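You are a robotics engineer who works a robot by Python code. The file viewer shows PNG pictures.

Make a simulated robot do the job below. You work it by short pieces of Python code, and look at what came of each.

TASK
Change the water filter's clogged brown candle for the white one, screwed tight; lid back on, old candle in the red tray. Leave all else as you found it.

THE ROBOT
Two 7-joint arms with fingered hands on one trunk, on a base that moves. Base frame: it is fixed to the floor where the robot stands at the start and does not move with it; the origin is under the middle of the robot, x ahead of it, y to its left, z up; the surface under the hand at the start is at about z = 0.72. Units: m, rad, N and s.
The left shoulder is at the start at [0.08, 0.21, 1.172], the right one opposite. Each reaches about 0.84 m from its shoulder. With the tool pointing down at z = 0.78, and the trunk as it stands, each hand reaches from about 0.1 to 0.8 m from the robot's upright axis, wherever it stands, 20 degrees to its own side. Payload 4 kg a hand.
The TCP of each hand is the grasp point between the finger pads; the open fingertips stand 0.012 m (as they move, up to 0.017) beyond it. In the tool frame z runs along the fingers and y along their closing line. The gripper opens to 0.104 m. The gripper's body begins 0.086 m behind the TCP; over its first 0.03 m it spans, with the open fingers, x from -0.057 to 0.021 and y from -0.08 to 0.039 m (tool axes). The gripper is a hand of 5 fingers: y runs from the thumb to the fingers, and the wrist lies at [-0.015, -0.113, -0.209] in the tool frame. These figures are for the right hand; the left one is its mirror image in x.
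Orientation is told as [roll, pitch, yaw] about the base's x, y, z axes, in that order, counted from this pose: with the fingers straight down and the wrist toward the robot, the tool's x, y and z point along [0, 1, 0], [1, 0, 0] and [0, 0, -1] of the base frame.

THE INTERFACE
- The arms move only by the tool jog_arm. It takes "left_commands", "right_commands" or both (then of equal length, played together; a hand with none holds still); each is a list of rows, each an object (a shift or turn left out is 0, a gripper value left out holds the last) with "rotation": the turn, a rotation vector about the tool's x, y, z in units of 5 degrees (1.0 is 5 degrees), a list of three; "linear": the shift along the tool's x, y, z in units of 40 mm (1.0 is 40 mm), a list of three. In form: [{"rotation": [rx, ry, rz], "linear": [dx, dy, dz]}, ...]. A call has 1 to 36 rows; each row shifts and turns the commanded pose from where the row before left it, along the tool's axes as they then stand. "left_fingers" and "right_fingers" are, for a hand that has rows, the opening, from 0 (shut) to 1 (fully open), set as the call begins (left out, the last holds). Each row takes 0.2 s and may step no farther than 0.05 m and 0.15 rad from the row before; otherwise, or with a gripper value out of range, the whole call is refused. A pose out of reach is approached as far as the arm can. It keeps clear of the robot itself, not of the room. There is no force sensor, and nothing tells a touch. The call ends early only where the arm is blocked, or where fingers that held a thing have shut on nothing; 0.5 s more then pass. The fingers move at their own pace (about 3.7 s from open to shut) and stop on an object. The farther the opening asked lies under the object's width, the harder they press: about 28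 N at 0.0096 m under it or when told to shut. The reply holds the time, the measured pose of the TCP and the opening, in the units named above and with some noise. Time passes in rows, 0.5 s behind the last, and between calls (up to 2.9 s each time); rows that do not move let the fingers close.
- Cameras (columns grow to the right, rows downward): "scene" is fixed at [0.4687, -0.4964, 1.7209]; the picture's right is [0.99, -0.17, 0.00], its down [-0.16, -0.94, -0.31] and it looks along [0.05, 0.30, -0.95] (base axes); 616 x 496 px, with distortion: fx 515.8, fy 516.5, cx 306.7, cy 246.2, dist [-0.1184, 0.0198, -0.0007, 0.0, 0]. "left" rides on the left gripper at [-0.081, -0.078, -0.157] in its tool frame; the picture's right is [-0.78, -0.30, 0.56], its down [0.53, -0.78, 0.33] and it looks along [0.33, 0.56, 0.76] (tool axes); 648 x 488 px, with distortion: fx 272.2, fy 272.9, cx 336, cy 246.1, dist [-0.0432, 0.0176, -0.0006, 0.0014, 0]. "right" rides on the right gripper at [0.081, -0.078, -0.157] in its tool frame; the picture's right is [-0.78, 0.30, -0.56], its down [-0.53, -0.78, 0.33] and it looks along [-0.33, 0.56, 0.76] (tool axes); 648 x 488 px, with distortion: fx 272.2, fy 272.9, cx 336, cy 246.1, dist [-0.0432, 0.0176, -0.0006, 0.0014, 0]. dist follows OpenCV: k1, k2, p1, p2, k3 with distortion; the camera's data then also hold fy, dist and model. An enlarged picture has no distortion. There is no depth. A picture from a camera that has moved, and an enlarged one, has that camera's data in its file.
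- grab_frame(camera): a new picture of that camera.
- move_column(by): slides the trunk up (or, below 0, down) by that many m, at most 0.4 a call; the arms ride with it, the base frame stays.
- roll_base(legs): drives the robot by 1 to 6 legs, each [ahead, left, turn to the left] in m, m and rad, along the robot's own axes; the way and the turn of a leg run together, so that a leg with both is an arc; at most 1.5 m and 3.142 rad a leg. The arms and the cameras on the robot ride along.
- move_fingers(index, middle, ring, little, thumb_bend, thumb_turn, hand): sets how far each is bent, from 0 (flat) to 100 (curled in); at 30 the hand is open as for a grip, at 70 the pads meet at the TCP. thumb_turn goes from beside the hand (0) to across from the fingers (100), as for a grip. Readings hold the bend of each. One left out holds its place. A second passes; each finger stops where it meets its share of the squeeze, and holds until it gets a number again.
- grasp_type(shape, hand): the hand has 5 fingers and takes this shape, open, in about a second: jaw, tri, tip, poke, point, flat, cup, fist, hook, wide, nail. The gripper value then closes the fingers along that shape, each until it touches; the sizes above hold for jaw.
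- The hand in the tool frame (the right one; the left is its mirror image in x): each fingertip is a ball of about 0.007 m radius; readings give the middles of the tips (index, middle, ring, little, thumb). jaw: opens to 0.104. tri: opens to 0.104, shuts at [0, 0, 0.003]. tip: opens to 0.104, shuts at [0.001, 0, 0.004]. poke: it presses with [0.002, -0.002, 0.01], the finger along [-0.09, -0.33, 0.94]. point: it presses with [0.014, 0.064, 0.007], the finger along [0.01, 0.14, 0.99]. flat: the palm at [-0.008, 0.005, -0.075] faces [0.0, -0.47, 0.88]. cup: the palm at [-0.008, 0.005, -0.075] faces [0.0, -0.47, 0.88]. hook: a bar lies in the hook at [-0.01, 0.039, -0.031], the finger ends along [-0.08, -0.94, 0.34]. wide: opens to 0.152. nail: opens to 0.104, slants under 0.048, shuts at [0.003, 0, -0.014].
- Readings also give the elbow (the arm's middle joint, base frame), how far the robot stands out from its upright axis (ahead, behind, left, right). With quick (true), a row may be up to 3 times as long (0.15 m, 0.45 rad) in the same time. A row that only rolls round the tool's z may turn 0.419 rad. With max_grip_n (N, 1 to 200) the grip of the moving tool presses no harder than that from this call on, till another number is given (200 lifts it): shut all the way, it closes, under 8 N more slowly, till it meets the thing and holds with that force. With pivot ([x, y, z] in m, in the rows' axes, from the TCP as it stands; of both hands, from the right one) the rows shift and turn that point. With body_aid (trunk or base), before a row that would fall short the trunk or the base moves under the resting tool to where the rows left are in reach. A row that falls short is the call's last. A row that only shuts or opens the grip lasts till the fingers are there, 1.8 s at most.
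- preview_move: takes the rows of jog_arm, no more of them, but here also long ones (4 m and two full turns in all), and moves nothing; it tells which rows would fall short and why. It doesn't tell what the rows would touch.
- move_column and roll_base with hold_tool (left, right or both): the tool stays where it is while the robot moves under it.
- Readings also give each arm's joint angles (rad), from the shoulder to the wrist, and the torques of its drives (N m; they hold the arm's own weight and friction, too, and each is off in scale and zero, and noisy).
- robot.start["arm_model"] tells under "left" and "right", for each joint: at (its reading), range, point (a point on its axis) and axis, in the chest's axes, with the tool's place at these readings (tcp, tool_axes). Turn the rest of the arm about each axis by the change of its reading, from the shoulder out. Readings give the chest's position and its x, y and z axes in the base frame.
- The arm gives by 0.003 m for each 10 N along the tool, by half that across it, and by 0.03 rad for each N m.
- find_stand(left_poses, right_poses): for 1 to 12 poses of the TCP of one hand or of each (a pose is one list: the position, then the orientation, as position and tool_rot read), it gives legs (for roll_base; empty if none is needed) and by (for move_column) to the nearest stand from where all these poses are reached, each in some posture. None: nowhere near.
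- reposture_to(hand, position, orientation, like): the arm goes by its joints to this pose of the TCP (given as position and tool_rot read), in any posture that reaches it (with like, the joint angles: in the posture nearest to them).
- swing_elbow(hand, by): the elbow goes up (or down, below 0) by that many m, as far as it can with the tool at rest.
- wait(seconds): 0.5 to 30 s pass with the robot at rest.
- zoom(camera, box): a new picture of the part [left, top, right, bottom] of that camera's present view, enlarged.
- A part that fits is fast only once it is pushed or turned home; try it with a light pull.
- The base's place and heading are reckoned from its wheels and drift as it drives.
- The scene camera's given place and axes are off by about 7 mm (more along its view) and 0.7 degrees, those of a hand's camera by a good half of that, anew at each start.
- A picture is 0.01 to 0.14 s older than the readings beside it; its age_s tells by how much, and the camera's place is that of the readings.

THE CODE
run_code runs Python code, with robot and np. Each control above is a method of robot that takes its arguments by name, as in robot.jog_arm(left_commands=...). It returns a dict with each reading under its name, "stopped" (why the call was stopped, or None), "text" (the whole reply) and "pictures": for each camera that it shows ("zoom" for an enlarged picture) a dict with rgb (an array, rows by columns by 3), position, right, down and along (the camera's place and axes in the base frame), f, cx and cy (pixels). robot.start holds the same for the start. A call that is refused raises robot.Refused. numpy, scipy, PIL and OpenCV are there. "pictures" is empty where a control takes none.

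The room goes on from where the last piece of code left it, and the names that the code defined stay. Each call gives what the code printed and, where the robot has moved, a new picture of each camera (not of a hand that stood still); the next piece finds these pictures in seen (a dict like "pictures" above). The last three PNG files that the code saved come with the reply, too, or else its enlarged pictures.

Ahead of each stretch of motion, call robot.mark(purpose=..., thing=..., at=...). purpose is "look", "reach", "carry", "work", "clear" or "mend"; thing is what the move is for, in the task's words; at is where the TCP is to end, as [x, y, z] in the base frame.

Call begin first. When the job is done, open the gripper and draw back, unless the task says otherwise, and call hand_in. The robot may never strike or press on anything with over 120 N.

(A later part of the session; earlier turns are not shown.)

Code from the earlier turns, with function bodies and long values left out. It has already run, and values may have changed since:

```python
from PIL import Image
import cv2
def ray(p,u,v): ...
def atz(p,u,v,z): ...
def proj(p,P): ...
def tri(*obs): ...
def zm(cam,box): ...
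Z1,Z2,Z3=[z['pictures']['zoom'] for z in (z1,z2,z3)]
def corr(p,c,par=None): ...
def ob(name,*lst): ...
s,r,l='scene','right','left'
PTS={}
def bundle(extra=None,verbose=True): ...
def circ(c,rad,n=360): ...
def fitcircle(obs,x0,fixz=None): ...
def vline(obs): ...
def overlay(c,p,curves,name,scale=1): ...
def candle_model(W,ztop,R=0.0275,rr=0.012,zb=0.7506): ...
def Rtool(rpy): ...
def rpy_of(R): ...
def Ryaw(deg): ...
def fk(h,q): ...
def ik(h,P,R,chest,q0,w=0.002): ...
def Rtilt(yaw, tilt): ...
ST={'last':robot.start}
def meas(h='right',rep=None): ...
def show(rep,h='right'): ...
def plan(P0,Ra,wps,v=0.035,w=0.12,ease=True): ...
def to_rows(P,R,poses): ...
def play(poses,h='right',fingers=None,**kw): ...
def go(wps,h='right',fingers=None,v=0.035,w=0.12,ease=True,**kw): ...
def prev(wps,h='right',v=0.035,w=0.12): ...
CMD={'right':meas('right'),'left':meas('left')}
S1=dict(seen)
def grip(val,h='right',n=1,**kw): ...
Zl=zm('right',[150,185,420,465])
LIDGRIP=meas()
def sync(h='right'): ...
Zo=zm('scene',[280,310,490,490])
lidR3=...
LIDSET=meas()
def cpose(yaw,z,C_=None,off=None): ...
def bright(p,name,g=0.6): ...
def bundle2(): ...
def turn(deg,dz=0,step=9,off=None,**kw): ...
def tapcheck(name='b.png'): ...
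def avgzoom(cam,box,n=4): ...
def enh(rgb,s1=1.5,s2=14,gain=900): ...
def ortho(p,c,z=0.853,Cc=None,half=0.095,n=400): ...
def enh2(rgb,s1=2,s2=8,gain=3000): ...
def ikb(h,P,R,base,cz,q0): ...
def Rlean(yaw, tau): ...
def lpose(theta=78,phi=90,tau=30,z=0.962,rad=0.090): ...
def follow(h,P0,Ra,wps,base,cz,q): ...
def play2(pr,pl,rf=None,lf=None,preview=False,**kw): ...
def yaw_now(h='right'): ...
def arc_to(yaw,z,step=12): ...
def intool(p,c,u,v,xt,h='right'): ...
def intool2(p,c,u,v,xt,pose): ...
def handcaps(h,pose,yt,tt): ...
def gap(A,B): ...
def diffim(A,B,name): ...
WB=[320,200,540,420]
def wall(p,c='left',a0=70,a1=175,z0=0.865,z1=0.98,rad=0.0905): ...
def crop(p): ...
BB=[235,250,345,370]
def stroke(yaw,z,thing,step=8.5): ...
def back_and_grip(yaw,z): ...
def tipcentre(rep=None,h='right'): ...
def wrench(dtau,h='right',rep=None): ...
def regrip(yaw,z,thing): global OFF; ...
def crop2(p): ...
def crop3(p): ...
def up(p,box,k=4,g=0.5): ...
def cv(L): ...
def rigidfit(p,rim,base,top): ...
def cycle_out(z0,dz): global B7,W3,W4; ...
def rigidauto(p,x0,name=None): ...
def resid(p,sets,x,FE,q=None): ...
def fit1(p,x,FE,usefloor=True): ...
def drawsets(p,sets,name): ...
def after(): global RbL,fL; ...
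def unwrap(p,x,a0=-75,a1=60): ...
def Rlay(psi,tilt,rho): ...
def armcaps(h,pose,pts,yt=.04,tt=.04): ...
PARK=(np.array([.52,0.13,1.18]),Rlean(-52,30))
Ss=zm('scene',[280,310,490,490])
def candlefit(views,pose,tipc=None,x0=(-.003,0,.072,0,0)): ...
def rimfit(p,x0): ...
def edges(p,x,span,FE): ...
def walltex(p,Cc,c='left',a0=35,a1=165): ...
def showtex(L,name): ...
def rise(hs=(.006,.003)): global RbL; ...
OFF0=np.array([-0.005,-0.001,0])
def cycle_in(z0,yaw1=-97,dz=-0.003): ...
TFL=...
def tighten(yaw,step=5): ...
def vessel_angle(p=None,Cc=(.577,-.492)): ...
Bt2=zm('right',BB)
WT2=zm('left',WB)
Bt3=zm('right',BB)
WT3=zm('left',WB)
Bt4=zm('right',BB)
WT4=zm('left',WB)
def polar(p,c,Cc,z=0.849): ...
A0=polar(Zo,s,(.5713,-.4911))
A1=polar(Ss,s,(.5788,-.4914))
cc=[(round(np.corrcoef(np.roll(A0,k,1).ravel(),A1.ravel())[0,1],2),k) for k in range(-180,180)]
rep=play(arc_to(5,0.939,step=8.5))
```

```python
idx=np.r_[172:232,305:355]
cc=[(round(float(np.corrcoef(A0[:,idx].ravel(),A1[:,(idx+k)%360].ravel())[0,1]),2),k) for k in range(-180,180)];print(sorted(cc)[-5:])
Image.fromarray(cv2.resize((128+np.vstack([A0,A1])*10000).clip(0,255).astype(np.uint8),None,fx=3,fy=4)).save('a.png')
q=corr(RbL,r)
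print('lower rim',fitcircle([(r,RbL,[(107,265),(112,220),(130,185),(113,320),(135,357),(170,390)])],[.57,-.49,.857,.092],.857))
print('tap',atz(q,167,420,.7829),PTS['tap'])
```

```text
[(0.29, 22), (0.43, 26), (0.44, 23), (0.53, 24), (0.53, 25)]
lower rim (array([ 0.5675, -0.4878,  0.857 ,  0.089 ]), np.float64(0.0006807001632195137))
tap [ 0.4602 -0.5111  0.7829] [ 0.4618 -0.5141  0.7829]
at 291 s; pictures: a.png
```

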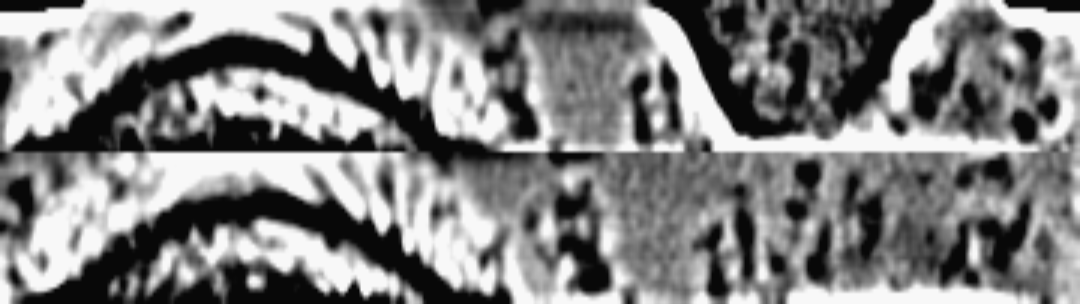

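```python
robot.mark(purpose='clear',thing="rim of the water filter's upper vessel",at=PARK[0].tolist())
rep=grip(0.42,'left');sync('left');sync()
f=rise((0.0,0.002));C=f[0][:2]+[0.002,-0.0005]
Pl,Rl=CMD['left']
PARK2=(np.array([.54,0.02,1.17]),Rlean(-62,30))
pl=[(Pl+[0,.001,.006],Rl)]+plan(Pl,Rl,[(Pl+[0,0.008,0.028],Rl),(Pl+[-0.004,0.06,0.07],Rl),(np.array([.555,-.14,1.13]),Rlean(-77,30)),PARK2],v=0.032)
pr=[cpose(5,0.939)]
t=play2(pr,pl,preview=True)
if 'every row is in reach' in t:
    robot.mark(purpose='clear',thing="rim of the water filter's upper vessel",at=PARK2[0].tolist())
    rep=play2(pr,pl);CMD['right']=pr[-1]
    robot.mark(purpose='mend',thing="water filter's upper vessel, turned back as found",at=cpose(-15,0.939)[0].tolist())
    rep=grip(0.0);OFF,rr=tipcentre();P,R=meas();print('centre',OFF,P+R@OFF)
    P,R=CMD['right'];C=(P+R@OFF)[:2]+[-0.001,0]
    rep=play(arc_to(-16,0.940,step=5))
    robot.mark(purpose='clear',thing='white candle',at=cpose(-15,1.03)[0].tolist())
    rep=grip(0.75)
    f=rise((0.0,0.002));bright(RbL,'a.png')
```

```text
t 292.8 stopped None pos [0.5918, -0.4054, 0.9687] rot [  0.1 -27.8 -92.8] open 0.0443 bend [53.0, 53.0, 53.0, 50.0, 53.0, 100.0]
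   q [-0.072, 0.918, -0.579, 0.766, 1.41, -0.88, -1.136] tau [0.26, 13.24, 0.75, 4.79, 0.63, 0.9, 0.16] elbow [0.422, 0.0239, 1.08] chest [0.0631, -0.0532, 1.2735]
   tips [[-0.0058, 0.0284, 0.0041], [0.0111, 0.0292, 0.0041], [0.0277, 0.03, -0.0002], [0.0423, 0.0357, -0.0121], [0.0005, -0.0301, 0.0026]]
fit [ 0.5705 -0.4896  0.99   -0.0011 -0.007  -0.0004] 0.15
every row is in reach
left fingertips at the last pose, as now bent (base frame): [[0.55, -0.006, 1.18], [0.565, 0.002, 1.18], [0.579, 0.011, 1.184], [0.592, 0.018, 1.198], [0.531, 0.043, 1.152]]
right fingertips at the last pose, as now bent (base frame): [[0.617, -0.476, 0.934], [0.618, -0.492, 0.934], [0.62, -0.509, 0.938], [0.623, -0.524, 0.952], [0.525, -0.49, 0.935]]
t 297.7 stopped None pos [0.5717, -0.4849, 0.9385] rot [ 0.1 -0.1  5.2] open 0.078 bend [40.0, 40.0, 40.0, 40.0, 40.0, 99.0]
   q [0.485, 0.815, -0.634, 1.154, 0.693, -1.222, -0.375] tau [-0.56, 13.11, 2.93, 6.52, 0.42, 0.52, -0.16] elbow [0.1773, -0.4419, 1.0559] chest [0.0622, -0.0516, 1.2724]
t 297.7 stopped None pos [0.5423, 0.0219, 1.1697] rot [ -0.1 -29.9 -62.2] open 0.0437 bend [53.0, 53.0, 53.0, 53.0, 53.0, 100.0]
   q [1.056, 0.637, -0.354, 2.098, 1.4, -1.705, -0.417] tau [0.76, 7.36, 0.05, 1.98, 0.36, 1.44, 0.07] elbow [0.3362, 0.2234, 1.0228] chest [0.0622, -0.0516, 1.2724]
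t 299.8 stopped None pos [0.5712, -0.4849, 0.9384] rot [ 0.1 -0.2  5.2] open 0.04 bend [53.0, 51.0, 57.0, 57.0, 55.0, 100.0]
   q [0.485, 0.813, -0.634, 1.154, 0.695, -1.222, -0.377] tau [-0.86, 14.04, 3.24, 6.72, 0.37, 0.82, -0.07] elbow [0.1773, -0.4419, 1.0559] chest [0.0619, -0.0515, 1.2724]
   tips [[0.0072, 0.0292, 0.0041], [-0.0105, 0.0322, 0.0043], [-0.0278, 0.0248, -0.0002], [-0.0433, 0.0265, -0.0117], [-0.0008, -0.0281, 0.0032]]
centre [-0.0059  0.0019  0.    ] [ 0.5736 -0.4906  0.9384]
t 301.3 stopped None pos [0.5734, -0.485, 0.9378] rot [ -0.2   0.  -15.4] open 0.0381 bend [54.0, 51.0, 58.0, 57.0, 58.0, 100.0]
   q [0.429, 0.756, -0.632, 1.251, 0.384, -1.225, 0.084] tau [-0.55, 12.81, 3.07, 6.93, 0.02, 0.6, 0.08] elbow [0.179, -0.4218, 1.0435] chest [0.0622, -0.0516, 1.2724]
   rows 6 err mm [-0.9 -0.4 -2.2] deg [-0.17  0.05  0.59]
t 302.7 stopped None pos [0.5735, -0.485, 0.9381] rot [ -0.2  -0.1 -15.9] open 0.0815 bend [40.0, 39.0, 40.0, 40.0, 40.0, 99.0]
   q [0.428, 0.757, -0.632, 1.251, 0.377, -1.227, 0.094] tau [-0.41, 12.95, 2.63, 6.41, 0.08, 0.56, -0.15] elbow [0.1774, -0.4233, 1.0437] chest [0.0623, -0.0514, 1.2724]
   tips [[0.006, 0.0453, 0.0047], [-0.0119, 0.0467, 0.0038], [-0.0285, 0.0455, 0.0011], [-0.0422, 0.0478, -0.0147], [0.0001, -0.048, 0.0043]]
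fit [ 0.5723 -0.488   0.9893 -0.0013 -0.0044 -0.0003] 0.15
at 303 s; pictures: scene, right, left, a.png
```

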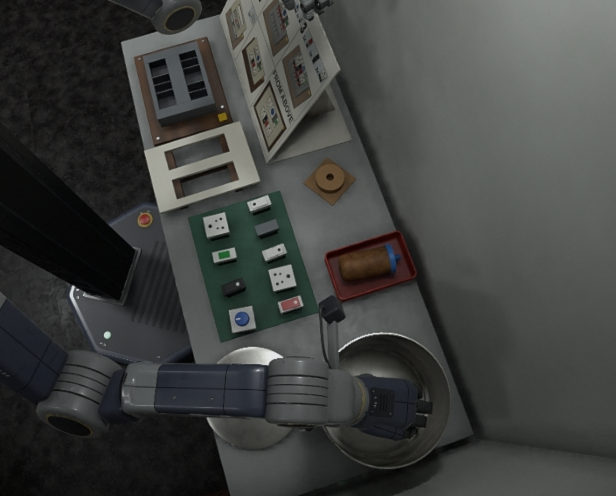

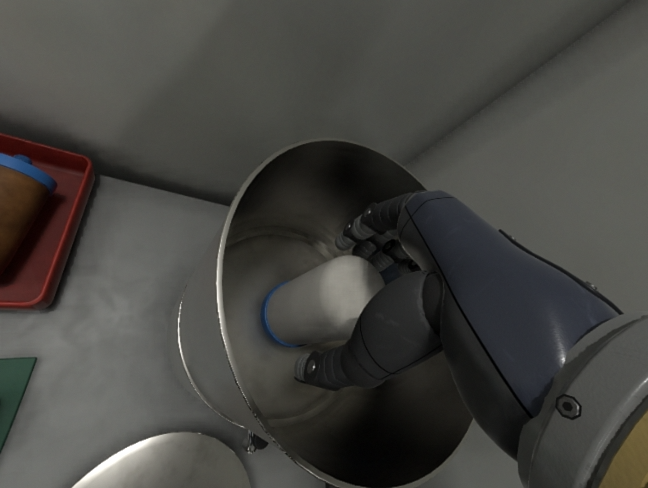

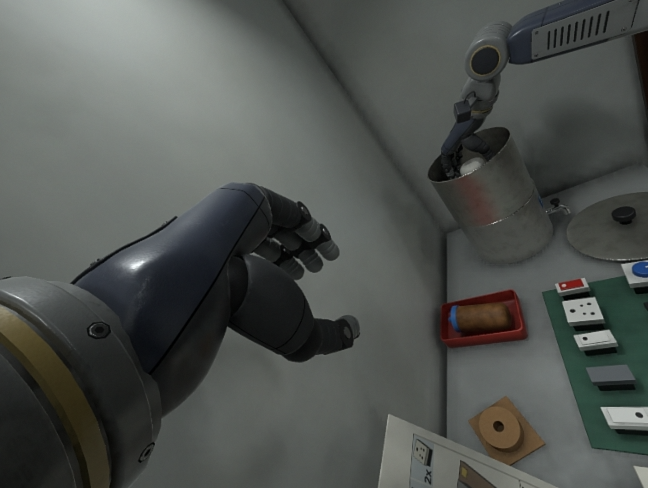

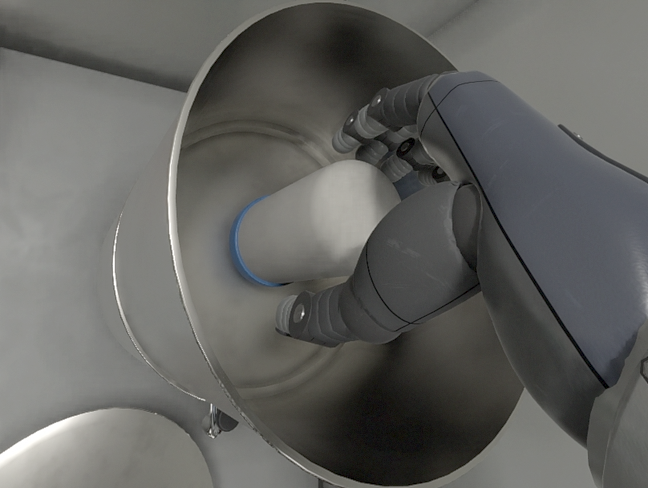

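```python
print(vessel_angle(zm('left',[410,110,580,275]),(.573,-.4895)))
sync();P,R=CMD['right']
wps=[(P+[0,0,.06],Ryaw(-14)),([.55,-.478,1.035],Ryaw(-10)),([.42,-.45,1.025],Ryaw(-3)),([.372,-.442,.95],Ryaw(0)),([.367,-.441,.80],Ryaw(0))]
poses=plan(P,R,wps,v=0.03);print(np.array([p for p,_ in poses]).round(3))
t=robot.preview_move(right_commands=to_rows(P,R,poses))['text'];print(t)
if 'every row is in reach' in t:
    robot.mark(purpose='reach',thing='lid of the water filter',at=[.367,-.441,.757])
    rep=play(poses,fingers=0.66)
    Kn=zm('right',[260,260,370,360]);bright(Kn,'a.png')
    Sv=zm('scene',[280,310,490,490]);Image.fromarray(Sv['rgb']).save('b.png');diffim(Zo,Sv,'c.png')
```

```text
(-27.5, 0.65)
[[ 0.574 -0.485  0.952]
 [ 0.574 -0.485  0.981]
 [ 0.571 -0.484  1.009]
 [ 0.556 -0.48   1.032]
 [ 0.529 -0.473  1.035]
 [ 0.502 -0.467  1.033]
 [ 0.474 -0.461  1.032]
 [ 0.446 -0.455  1.029]
 [ 0.419 -0.45   1.025]
 [ 0.397 -0.446  1.007]
 [ 0.382 -0.444  0.983]
 [ 0.373 -0.442  0.956]
 [ 0.371 -0.442  0.928]
 [ 0.369 -0.441  0.9  ]
 [ 0.368 -0.441  0.871]
 [ 0.367 -0.441  0.843]
 [ 0.367 -0.441  0.814]
 [ 0.367 -0.441  0.8  ]]
every row is in reach
right fingertips at the last pose, as now bent (base frame): [[0.412, -0.435, 0.797], [0.413, -0.452, 0.797], [0.412, -0.469, 0.8], [0.414, -0.484, 0.815], [0.318, -0.441, 0.798]]
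t 306.7 stopped None pos [0.3644, -0.4406, 0.8008] rot [ 0.3 -0.1 -0.1] open 0.0706 bend [43.0, 44.0, 43.0, 44.0, 43.0, 99.0]
   q [0.951, -0.051, -0.559, 1.67, 0.452, -1.18, -0.86] tau [-0.65, 3.63, 0.31, 7.43, 0.64, 0.31, -0.14] elbow [0.0368, -0.2451, 0.9707] chest [0.0615, -0.0491, 1.2721]
   rows 18 err mm [-2.6  0.4  0.8] deg [ 0.29 -0.11 -0.11]
at 307 s; pictures: scene, right, a.png, b.png, c.png
```

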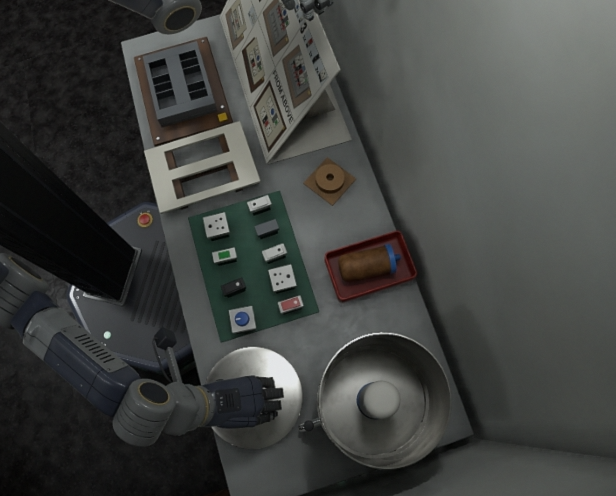

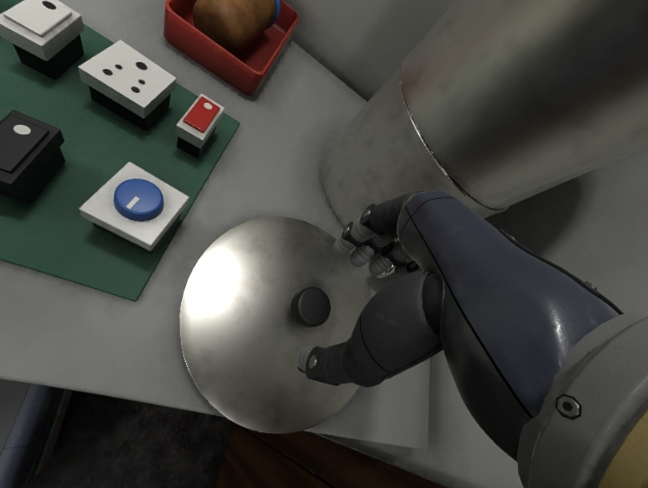

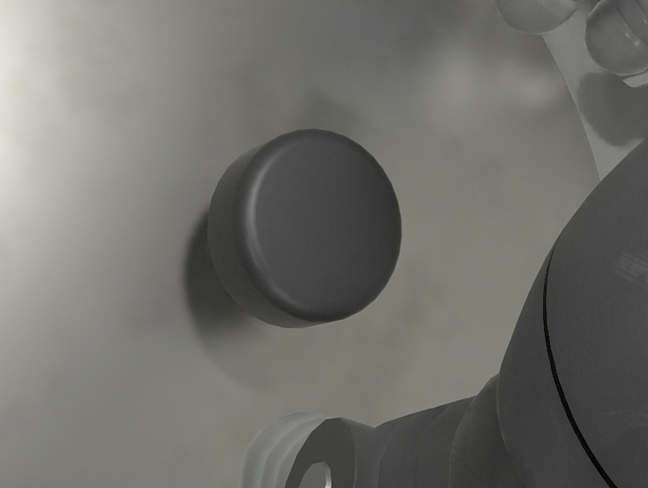

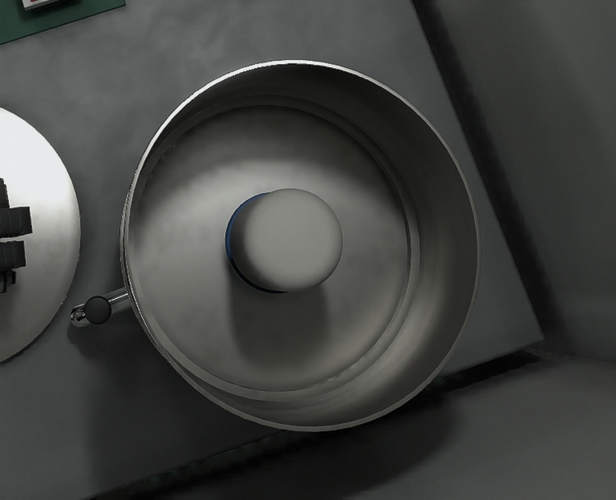

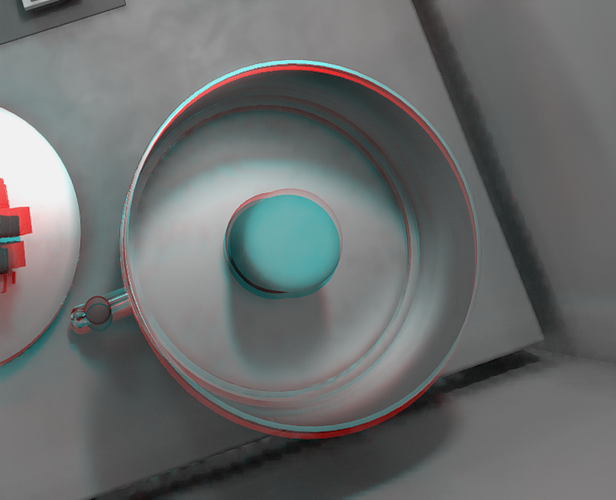

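```python
K=atz(corr(Kn,r),324,225,0.760);print(K,PTS['knob2'],LIDSET[0])
RIM=fitcircle([(s,Sv,[(124,238),(296,60),(480,243),(305,431)])],[.573,-.49,.99,.091],.99)[0];RIM0=fitcircle([(s,Zo,[(121,245),(295,66),(478,250),(305,438)])],[.573,-.49,.99,.091],.99)[0];print(RIM,RIM0)
Kc=(K[:2]+PTS['knob2'][:2]+[0,-.001])/2
sync();tgt=np.array([Kc[0]+0.0012,Kc[1]+0.0025,0.7555]);print(tgt)
robot.mark(purpose='reach',thing='lid of the water filter',at=tgt.tolist())
rep=go([(tgt,Ryaw(0))],v=0.014,fingers=0.5)
if not rep['stopped'] and np.linalg.norm(meas()[0]-tgt)<0.0045:
    sync();rep=grip(0.0)
Zl2=zm('right',[150,185,420,465]);bright(Zl2,'a.png',.8);LIDG2=meas()
```

```text
[ 0.3649 -0.4454  0.76  ] [ 0.3665 -0.4437  0.7603] [ 0.3683 -0.44    0.7582]
[ 0.5726 -0.4882  0.99    0.0911] [ 0.5707 -0.4911  0.99    0.0912]
[ 0.3669 -0.4426  0.7555]
t 308.1 stopped None pos [0.3679, -0.4433, 0.7553] rot [-0.2  0.2 -0.1] open 0.0518 bend [50.0, 50.0, 50.0, 50.0, 50.0, 100.0]
   q [0.937, -0.045, -0.552, 1.518, 0.476, -1.042, -0.927] tau [-0.51, 4.09, 0.35, 7.47, 0.68, 0.25, -0.18] elbow [0.0379, -0.2463, 0.975] chest [0.0616, -0.0492, 1.2721]
   rows 5 err mm [ 1.  -0.7 -0.2] deg [-0.23  0.23 -0.11]
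t 310.2 stopped None pos [0.368, -0.4431, 0.7555] rot [-0.2  0.1 -0.1] open 0.0235 bend [61.0, 60.0, 65.0, 66.0, 60.0, 100.0]
   q [0.937, -0.045, -0.552, 1.52, 0.478, -1.04, -0.929] tau [-0.52, 4.07, 0.32, 7.12, 0.66, 0.23, -0.14] elbow [0.0341, -0.2472, 0.9738] chest [0.0615, -0.049, 1.2721]
   tips [[0.0053, 0.0193, 0.0044], [-0.0107, 0.0199, 0.0042], [-0.0288, 0.0132, 0.0008], [-0.043, 0.0148, -0.0121], [-0.0002, -0.0205, 0.002]]
at 310 s; pictures: scene, right, a.png
```

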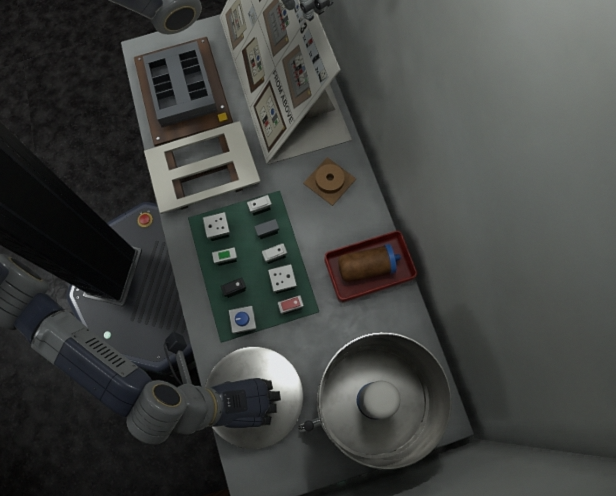

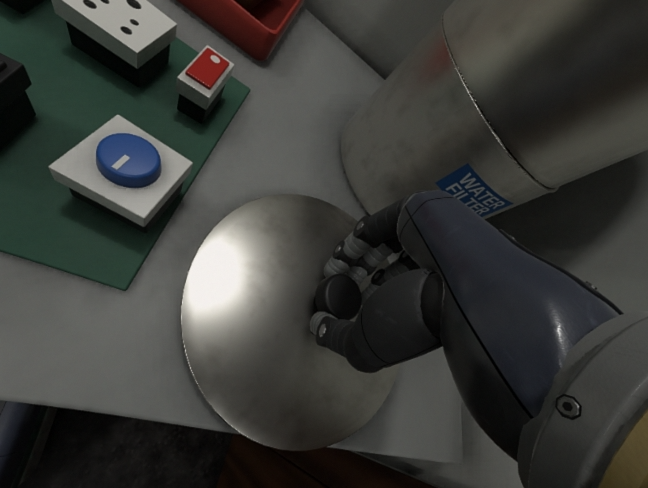

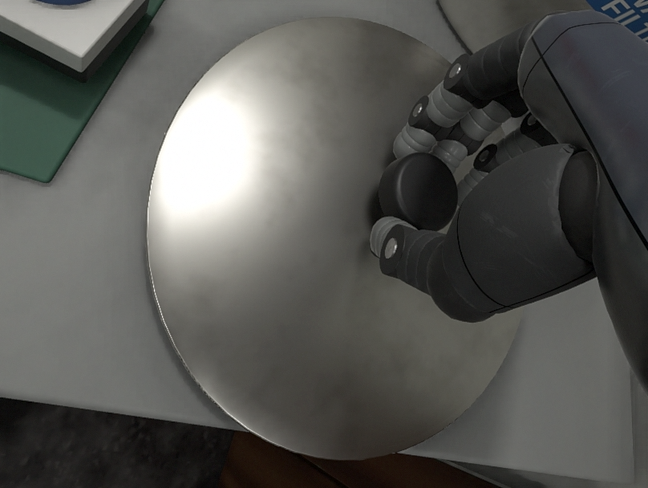

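```python
sync();P,R=CMD['right']
wps=[([.367,-.442,.82],Ryaw(0)),([.370,-.442,1.02],Ryaw(0)),([.42,-.452,1.058],Ryaw(0)),([.5735,-.4855,1.052],Ryaw(0))]
poses=plan(P,R,wps,v=0.027);poses=[(P+[0,0,.004],R)]+poses;print(np.array([p for p,_ in poses]).round(3))
t=robot.preview_move(right_commands=to_rows(P,R,poses))['text'];print(t)
if 'every row is in reach' in t:
    robot.mark(purpose='carry',thing='lid of the water filter',at=[.5735,-.4855,1.02])
    rep=play(poses)
    Zl3=zm('right',[150,185,420,465]);diffim(Zl2,Zl3,'a.png');bright(Zl3,'b.png',.7);Ll=zm('left',[410,60,560,210]);bright(Ll,'c.png',.7)
```

```text
[[ 0.368 -0.443  0.76 ]
 [ 0.368 -0.443  0.768]
 [ 0.367 -0.442  0.794]
 [ 0.367 -0.442  0.82 ]
 [ 0.367 -0.442  0.846]
 [ 0.367 -0.442  0.871]
 [ 0.367 -0.442  0.897]
 [ 0.368 -0.442  0.923]
 [ 0.368 -0.442  0.949]
 [ 0.368 -0.442  0.974]
 [ 0.369 -0.442  1.   ]
 [ 0.371 -0.442  1.026]
 [ 0.388 -0.446  1.044]
 [ 0.41  -0.45   1.056]
 [ 0.435 -0.455  1.058]
 [ 0.461 -0.461  1.058]
 [ 0.486 -0.466  1.057]
 [ 0.511 -0.471  1.057]
 [ 0.536 -0.477  1.055]
 [ 0.561 -0.483  1.053]
 [ 0.573 -0.486  1.052]]
every row is in reach
right fingertips at the last pose, as now bent (base frame): [[0.593, -0.478, 1.048], [0.594, -0.495, 1.048], [0.587, -0.512, 1.051], [0.589, -0.527, 1.064], [0.554, -0.485, 1.05]]
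t 314.7 stopped None pos [0.5752, -0.4842, 1.0525] rot [-0.1  0.2  0.2] open 0.0205 bend [61.0, 60.0, 65.0, 66.0, 60.0, 100.0]
   q [0.436, 0.995, -0.553, 1.258, 0.66, -1.473, -0.176] tau [0.07, 14.65, 3.36, 6.23, 0.27, 0.82, -0.11] elbow [0.2104, -0.4602, 1.0942] chest [0.0628, -0.0516, 1.2714]
   rows 21 err mm [1.7 1.3 0.5] deg [-0.06  0.23  0.23]
at 315 s; pictures: scene, right, a.png, b.png, c.png
```

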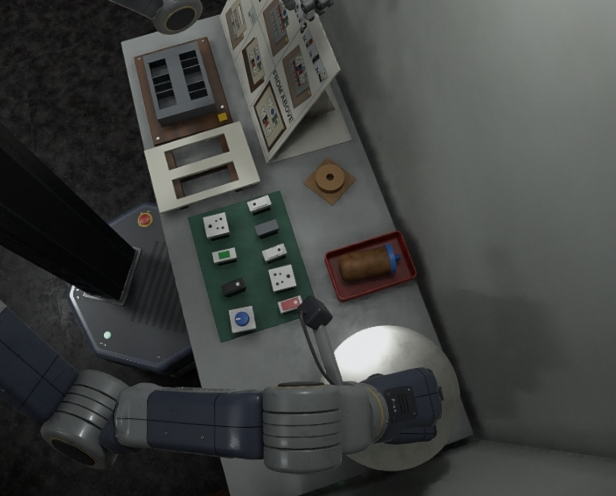

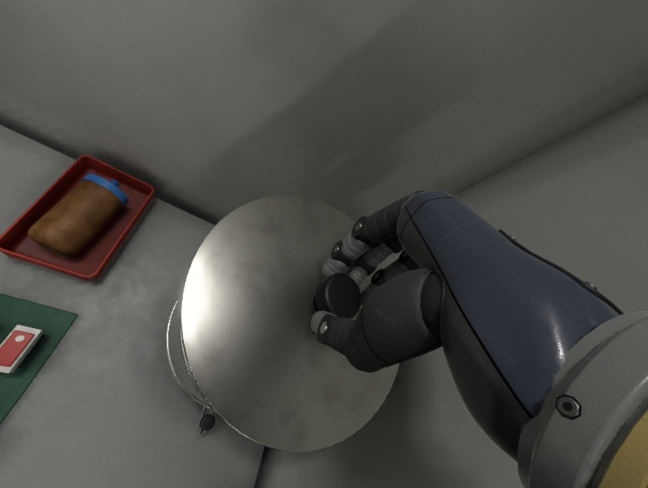

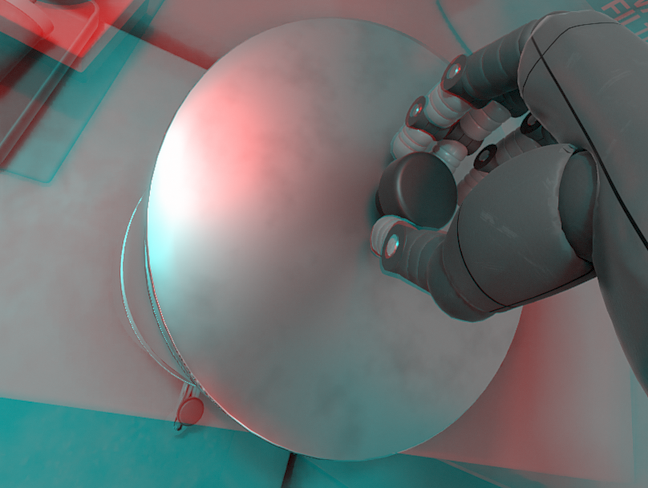

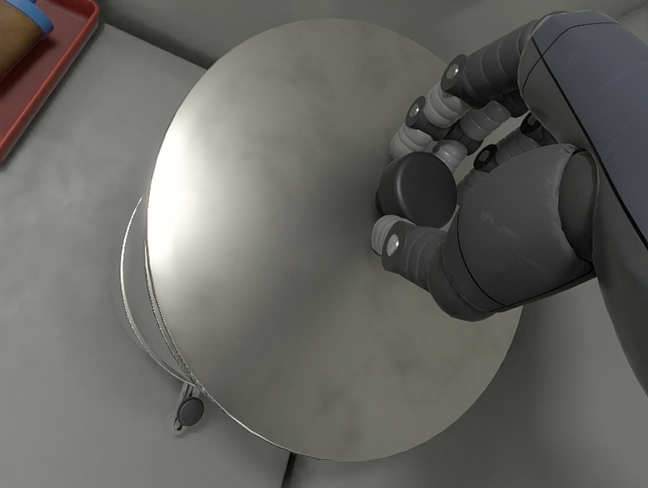

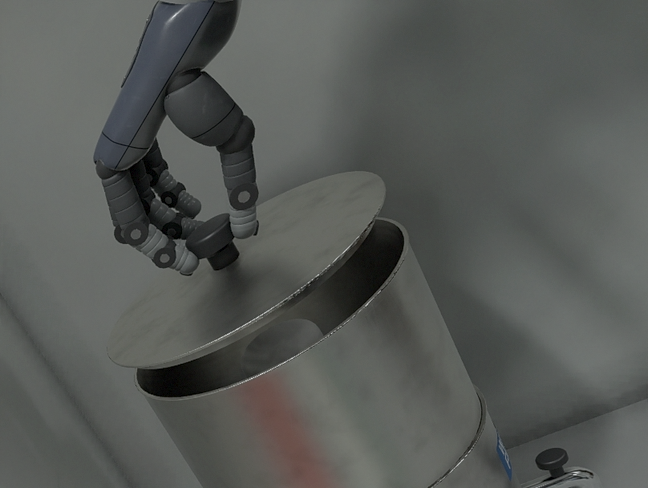

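```python
Sl=zm('scene',[280,310,490,490]);bright(Sl,'a.png',.7)
P,R=meas()
l3=[(147,230),(158,155),(195,82),(255,37),(335,18),(410,36),(155,305),(187,375),(255,436),(345,461),(425,441),(492,380)]
for dz in (.027,.029,.031): print(fitcircle([(r,Zl3,l3)],[.575,-.49,P[2]-dz,.093],P[2]-dz), fitcircle([(r,Zl,lidR3)],[.575,-.49,1,.093],1.021-dz)[0]-[*LIDGRIP[0],0])
print('left: lid',fitcircle([(l,Ll,[(107,352),(135,368),(200,354),(290,300),(360,235),(386,192),(355,171),(300,184),(125,315)])],[.575,-.49,1.023,.093],P[2]-.029))
print('left: rim',fitcircle([(l,Ll,[(134,378),(160,399),(230,387),(320,342),(385,283),(409,238),(385,217)])],[.575,-.49,.99,.091],.99))
```

```text
(array([ 0.5732, -0.4856,  1.0255,  0.0923]), np.float64(0.0005959317268524889)) [-0.0032 -0.0016 -0.027   0.0923]
(array([ 0.5741, -0.4865,  1.0235,  0.0934]), np.float64(0.0006025893138308508)) [-0.0024 -0.0025 -0.029   0.0933]
(array([ 0.5749, -0.4875,  1.0215,  0.0944]), np.float64(0.0006092468830180137)) [-0.0015 -0.0035 -0.031   0.0943]
left: lid (array([ 0.5753, -0.4876,  1.0235,  0.0925]), np.float64(0.006716411421594917))
left: rim (array([ 0.5743, -0.4896,  0.99  ,  0.0911]), np.float64(0.0013611178479218389))
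at 315 s; pictures: a.png
```

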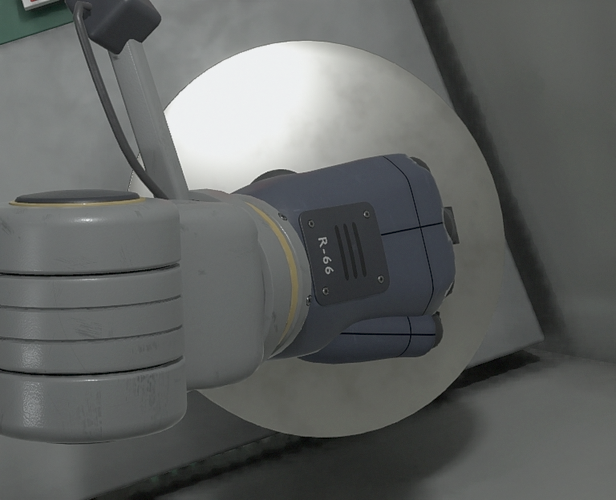

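```python
ls=fitcircle([(s,Sl,[(308,40),(165,104),(230,58),(400,62),(505,235),(320,437),(440,393),(230,419),(188,391)])],[.575,-.49,1.023,.093],P[2]-.029);print(ls,RIM)
d=(RIM[:2]-ls[0][:2]+np.array([.5726-.5741,-.4885+.4865]))/2;print(d)
sync();P,R=CMD['right'];T_=np.array(ST['last']['right_joint torques'])
robot.mark(purpose='carry',thing='lid of the water filter',at=[P[0]+d[0],P[1]+d[1],1.019])
if np.linalg.norm(d)<0.006:
    rep=play([(P+[d[0]*a,d[1]*a,-z],R) for a,z in ((.4,.003),(.8,.009),(1,.015),(1,.020),(1,.025),(1,.029),(1,.032),(1,.034))])
    print(wrench(np.array(rep['right_joint torques'])-T_))
    Zl4=zm('right',[150,185,420,465]);diffim(Zl3,Zl4,'a.png');bright(zm('left',[410,60,560,210]),'b.png',.7)
```

```text
(array([ 0.5734, -0.4858,  1.0235,  0.0942]), np.float64(0.0018839928949880291)) [ 0.5726 -0.4882  0.99    0.0911]
[-0.0011 -0.0022]
t 316.6 stopped None pos [0.5709, -0.4873, 1.0189] rot [-0.2  0.1  0.2] open 0.0206 bend [62.0, 61.0, 65.0, 66.0, 60.0, 100.0]
   q [0.461, 0.929, -0.585, 1.253, 0.651, -1.4, -0.201] tau [0.02, 13.82, 2.99, 6.42, 0.27, 0.64, -0.12] elbow [0.2, -0.4525, 1.0809] chest [0.0624, -0.0515, 1.2716]
   rows 8 err mm [-3.2 -0.9  0.4] deg [-0.11 -0.17 -0.06]
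(array([-2.8 ,  1.74, -1.23, -0.32, -0.55, -0.21]), array([1.71, 0.86, 0.94, 0.19, 0.43, 0.14]))
at 317 s; pictures: scene, right, a.png, b.png
```

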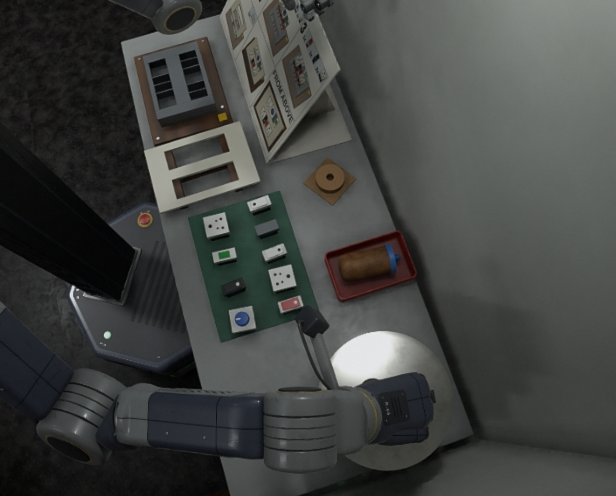

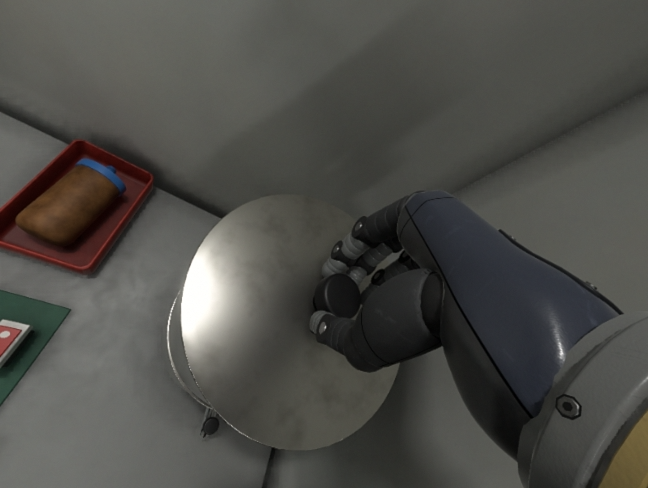

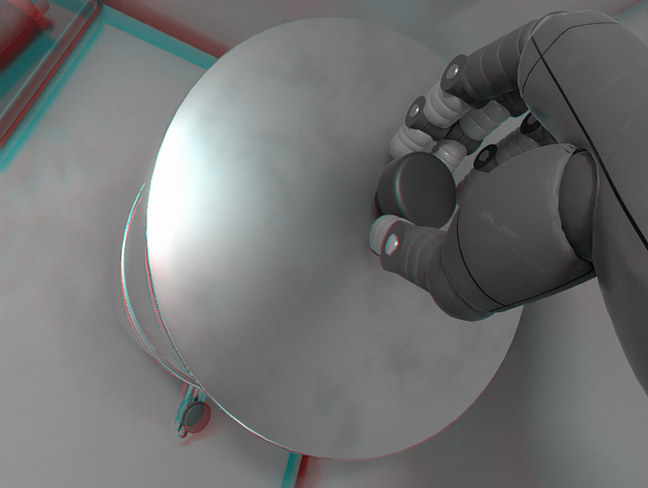

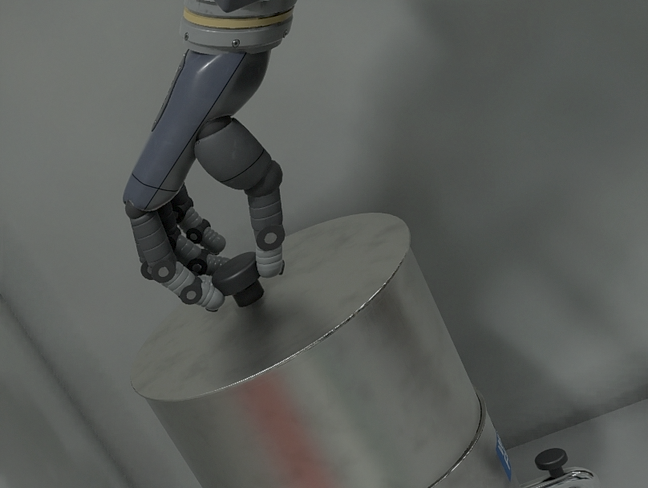

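```python
P,R=CMD['right']
robot.mark(purpose='work',thing='lid of the water filter',at=(P+[0,0,-.004]).tolist())
rep=play([(P+[0.0005,0,-.002],R),(P+[0.001,0,-.004],R)]);print(wrench(np.array(rep['right_joint torques'])-T_))
robot.mark(purpose='clear',thing='lid of the water filter',at=[0.43,-0.42,1.09])
rep=grip(0.6);sync();P,R=CMD['right']
wps=[(P+[0,0,.04],R),([.53,-.465,1.085],Ryaw(0)),([.44,-.40,1.085],Ryaw(0))]
poses=plan(P,R,wps,v=0.028)
t=robot.preview_move(right_commands=to_rows(P,R,poses))['text'];print(t)
if 'every row is in reach' in t: rep=play(poses,fingers=1.0)
Sf=zm('scene',[280,310,490,490]);diffim(Z1,Sf,'a.png');bright(zm('left',[410,110,580,275]),'b.png',.7)
diffim(S1['scene'],robot.grab_frame(camera='scene')['pictures']['scene'],'c.png')
```

```text
t 317.1 stopped None pos [0.5732, -0.487, 1.018] rot [-0.2 -0.2  0.1] open 0.0209 bend [62.0, 61.0, 65.0, 66.0, 60.0, 100.0]
   q [0.457, 0.929, -0.585, 1.246, 0.649, -1.391, -0.202] tau [-1.08, 11.8, 2.35, 4.2, 0.18, 0.37, -0.2] elbow [0.1992, -0.454, 1.0801] chest [0.0604, -0.0505, 1.2728]
   rows 2 err mm [-1.9 -0.6  3.5] deg [-0.11 -0.46 -0.11]
(array([ 3.95, -0.43, -5.54,  0.14,  0.63,  0.19]), array([1.72, 0.86, 0.93, 0.19, 0.43, 0.14]))
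t 318.5 stopped None pos [0.573, -0.4878, 1.0136] rot [-0.1  0.2  0.2] open 0.0627 bend [46.0, 46.0, 46.0, 46.0, 47.0, 99.0]
   q [0.456, 0.925, -0.586, 1.239, 0.648, -1.386, -0.206] tau [-0.42, 14.09, 3.03, 6.27, 0.3, 0.51, -0.12] elbow [0.1994, -0.454, 1.0773] chest [0.0621, -0.0511, 1.2727]
   tips [[0.0061, 0.0382, 0.0039], [-0.0114, 0.038, 0.0034], [-0.0281, 0.0391, 0.0004], [-0.0418, 0.0403, -0.0122], [-0.0002, -0.0392, 0.003]]
every row is in reach
right fingertips at the last pose, as now bent (base frame): [[0.479, -0.393, 1.081], [0.479, -0.41, 1.081], [0.48, -0.427, 1.085], [0.482, -0.441, 1.097], [0.401, -0.399, 1.082]]
t 320.8 stopped None pos [0.4406, -0.4005, 1.0854] rot [ 0.2 -0.3  0.1] open 0.0986 bend [30.0, 30.0, 30.0, 33.0, 33.0, 98.0]
   q [0.581, 0.771, -0.593, 1.944, 0.658, -1.847, 0.054] tau [-0.9, 10.39, 2.71, 3.97, 0.23, 0.51, -0.15] elbow [0.1607, -0.4431, 1.0463] chest [0.0622, -0.0506, 1.2717]
   rows 9 err mm [ 0.6 -0.5  0.4] deg [ 0.17 -0.29  0.12]
at 321 s; pictures: scene, right, a.png, b.png, c.png
```

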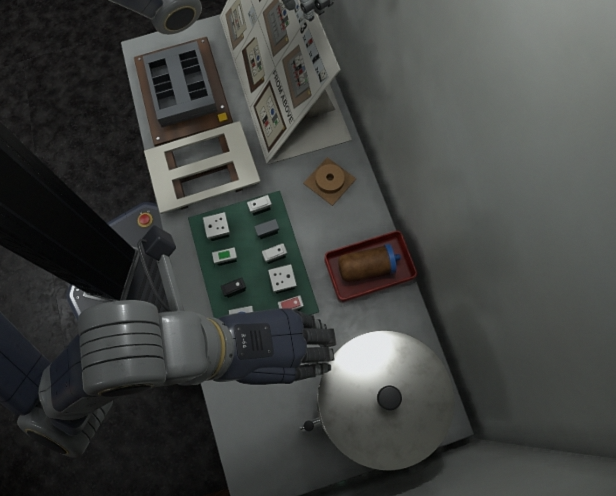

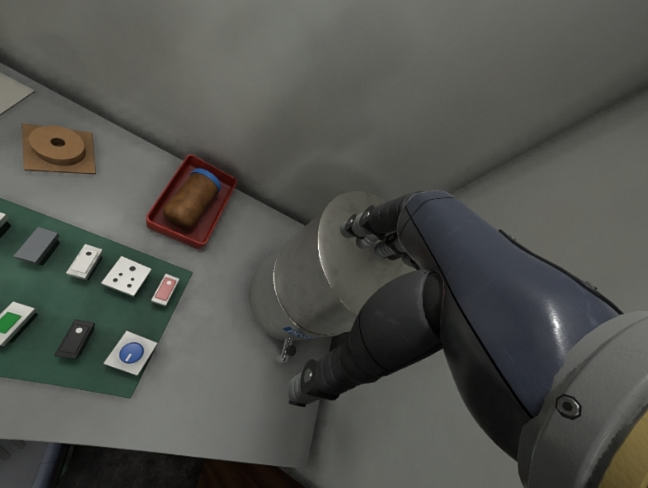

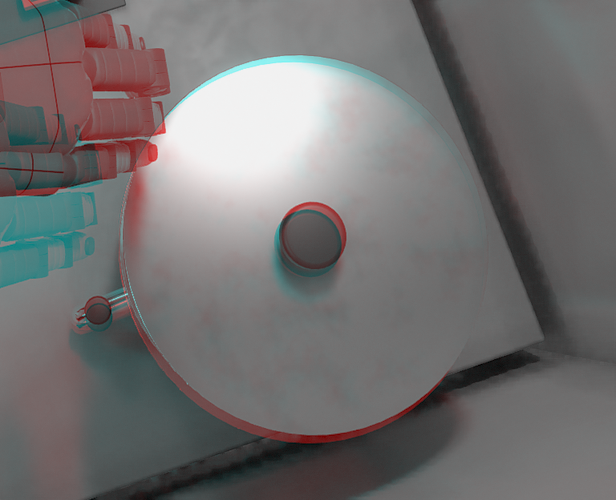

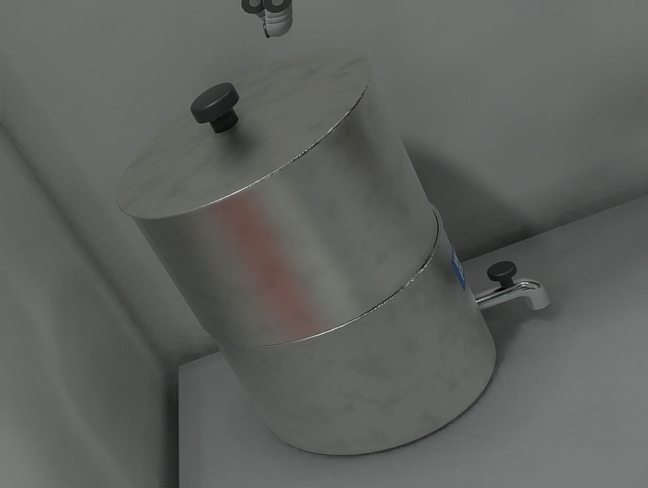

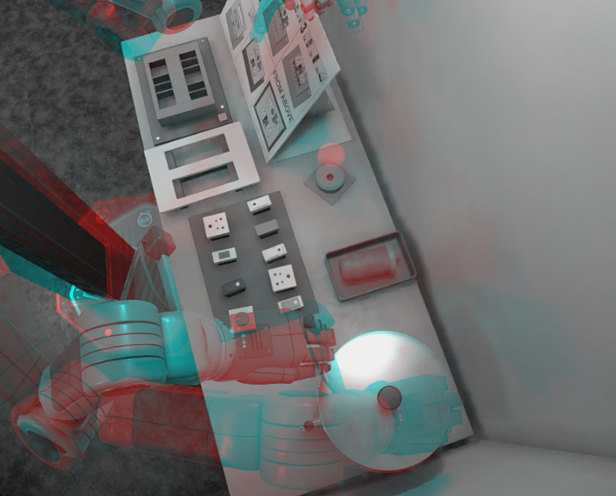

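Request:
hand_in()

```text
Handed in.
```

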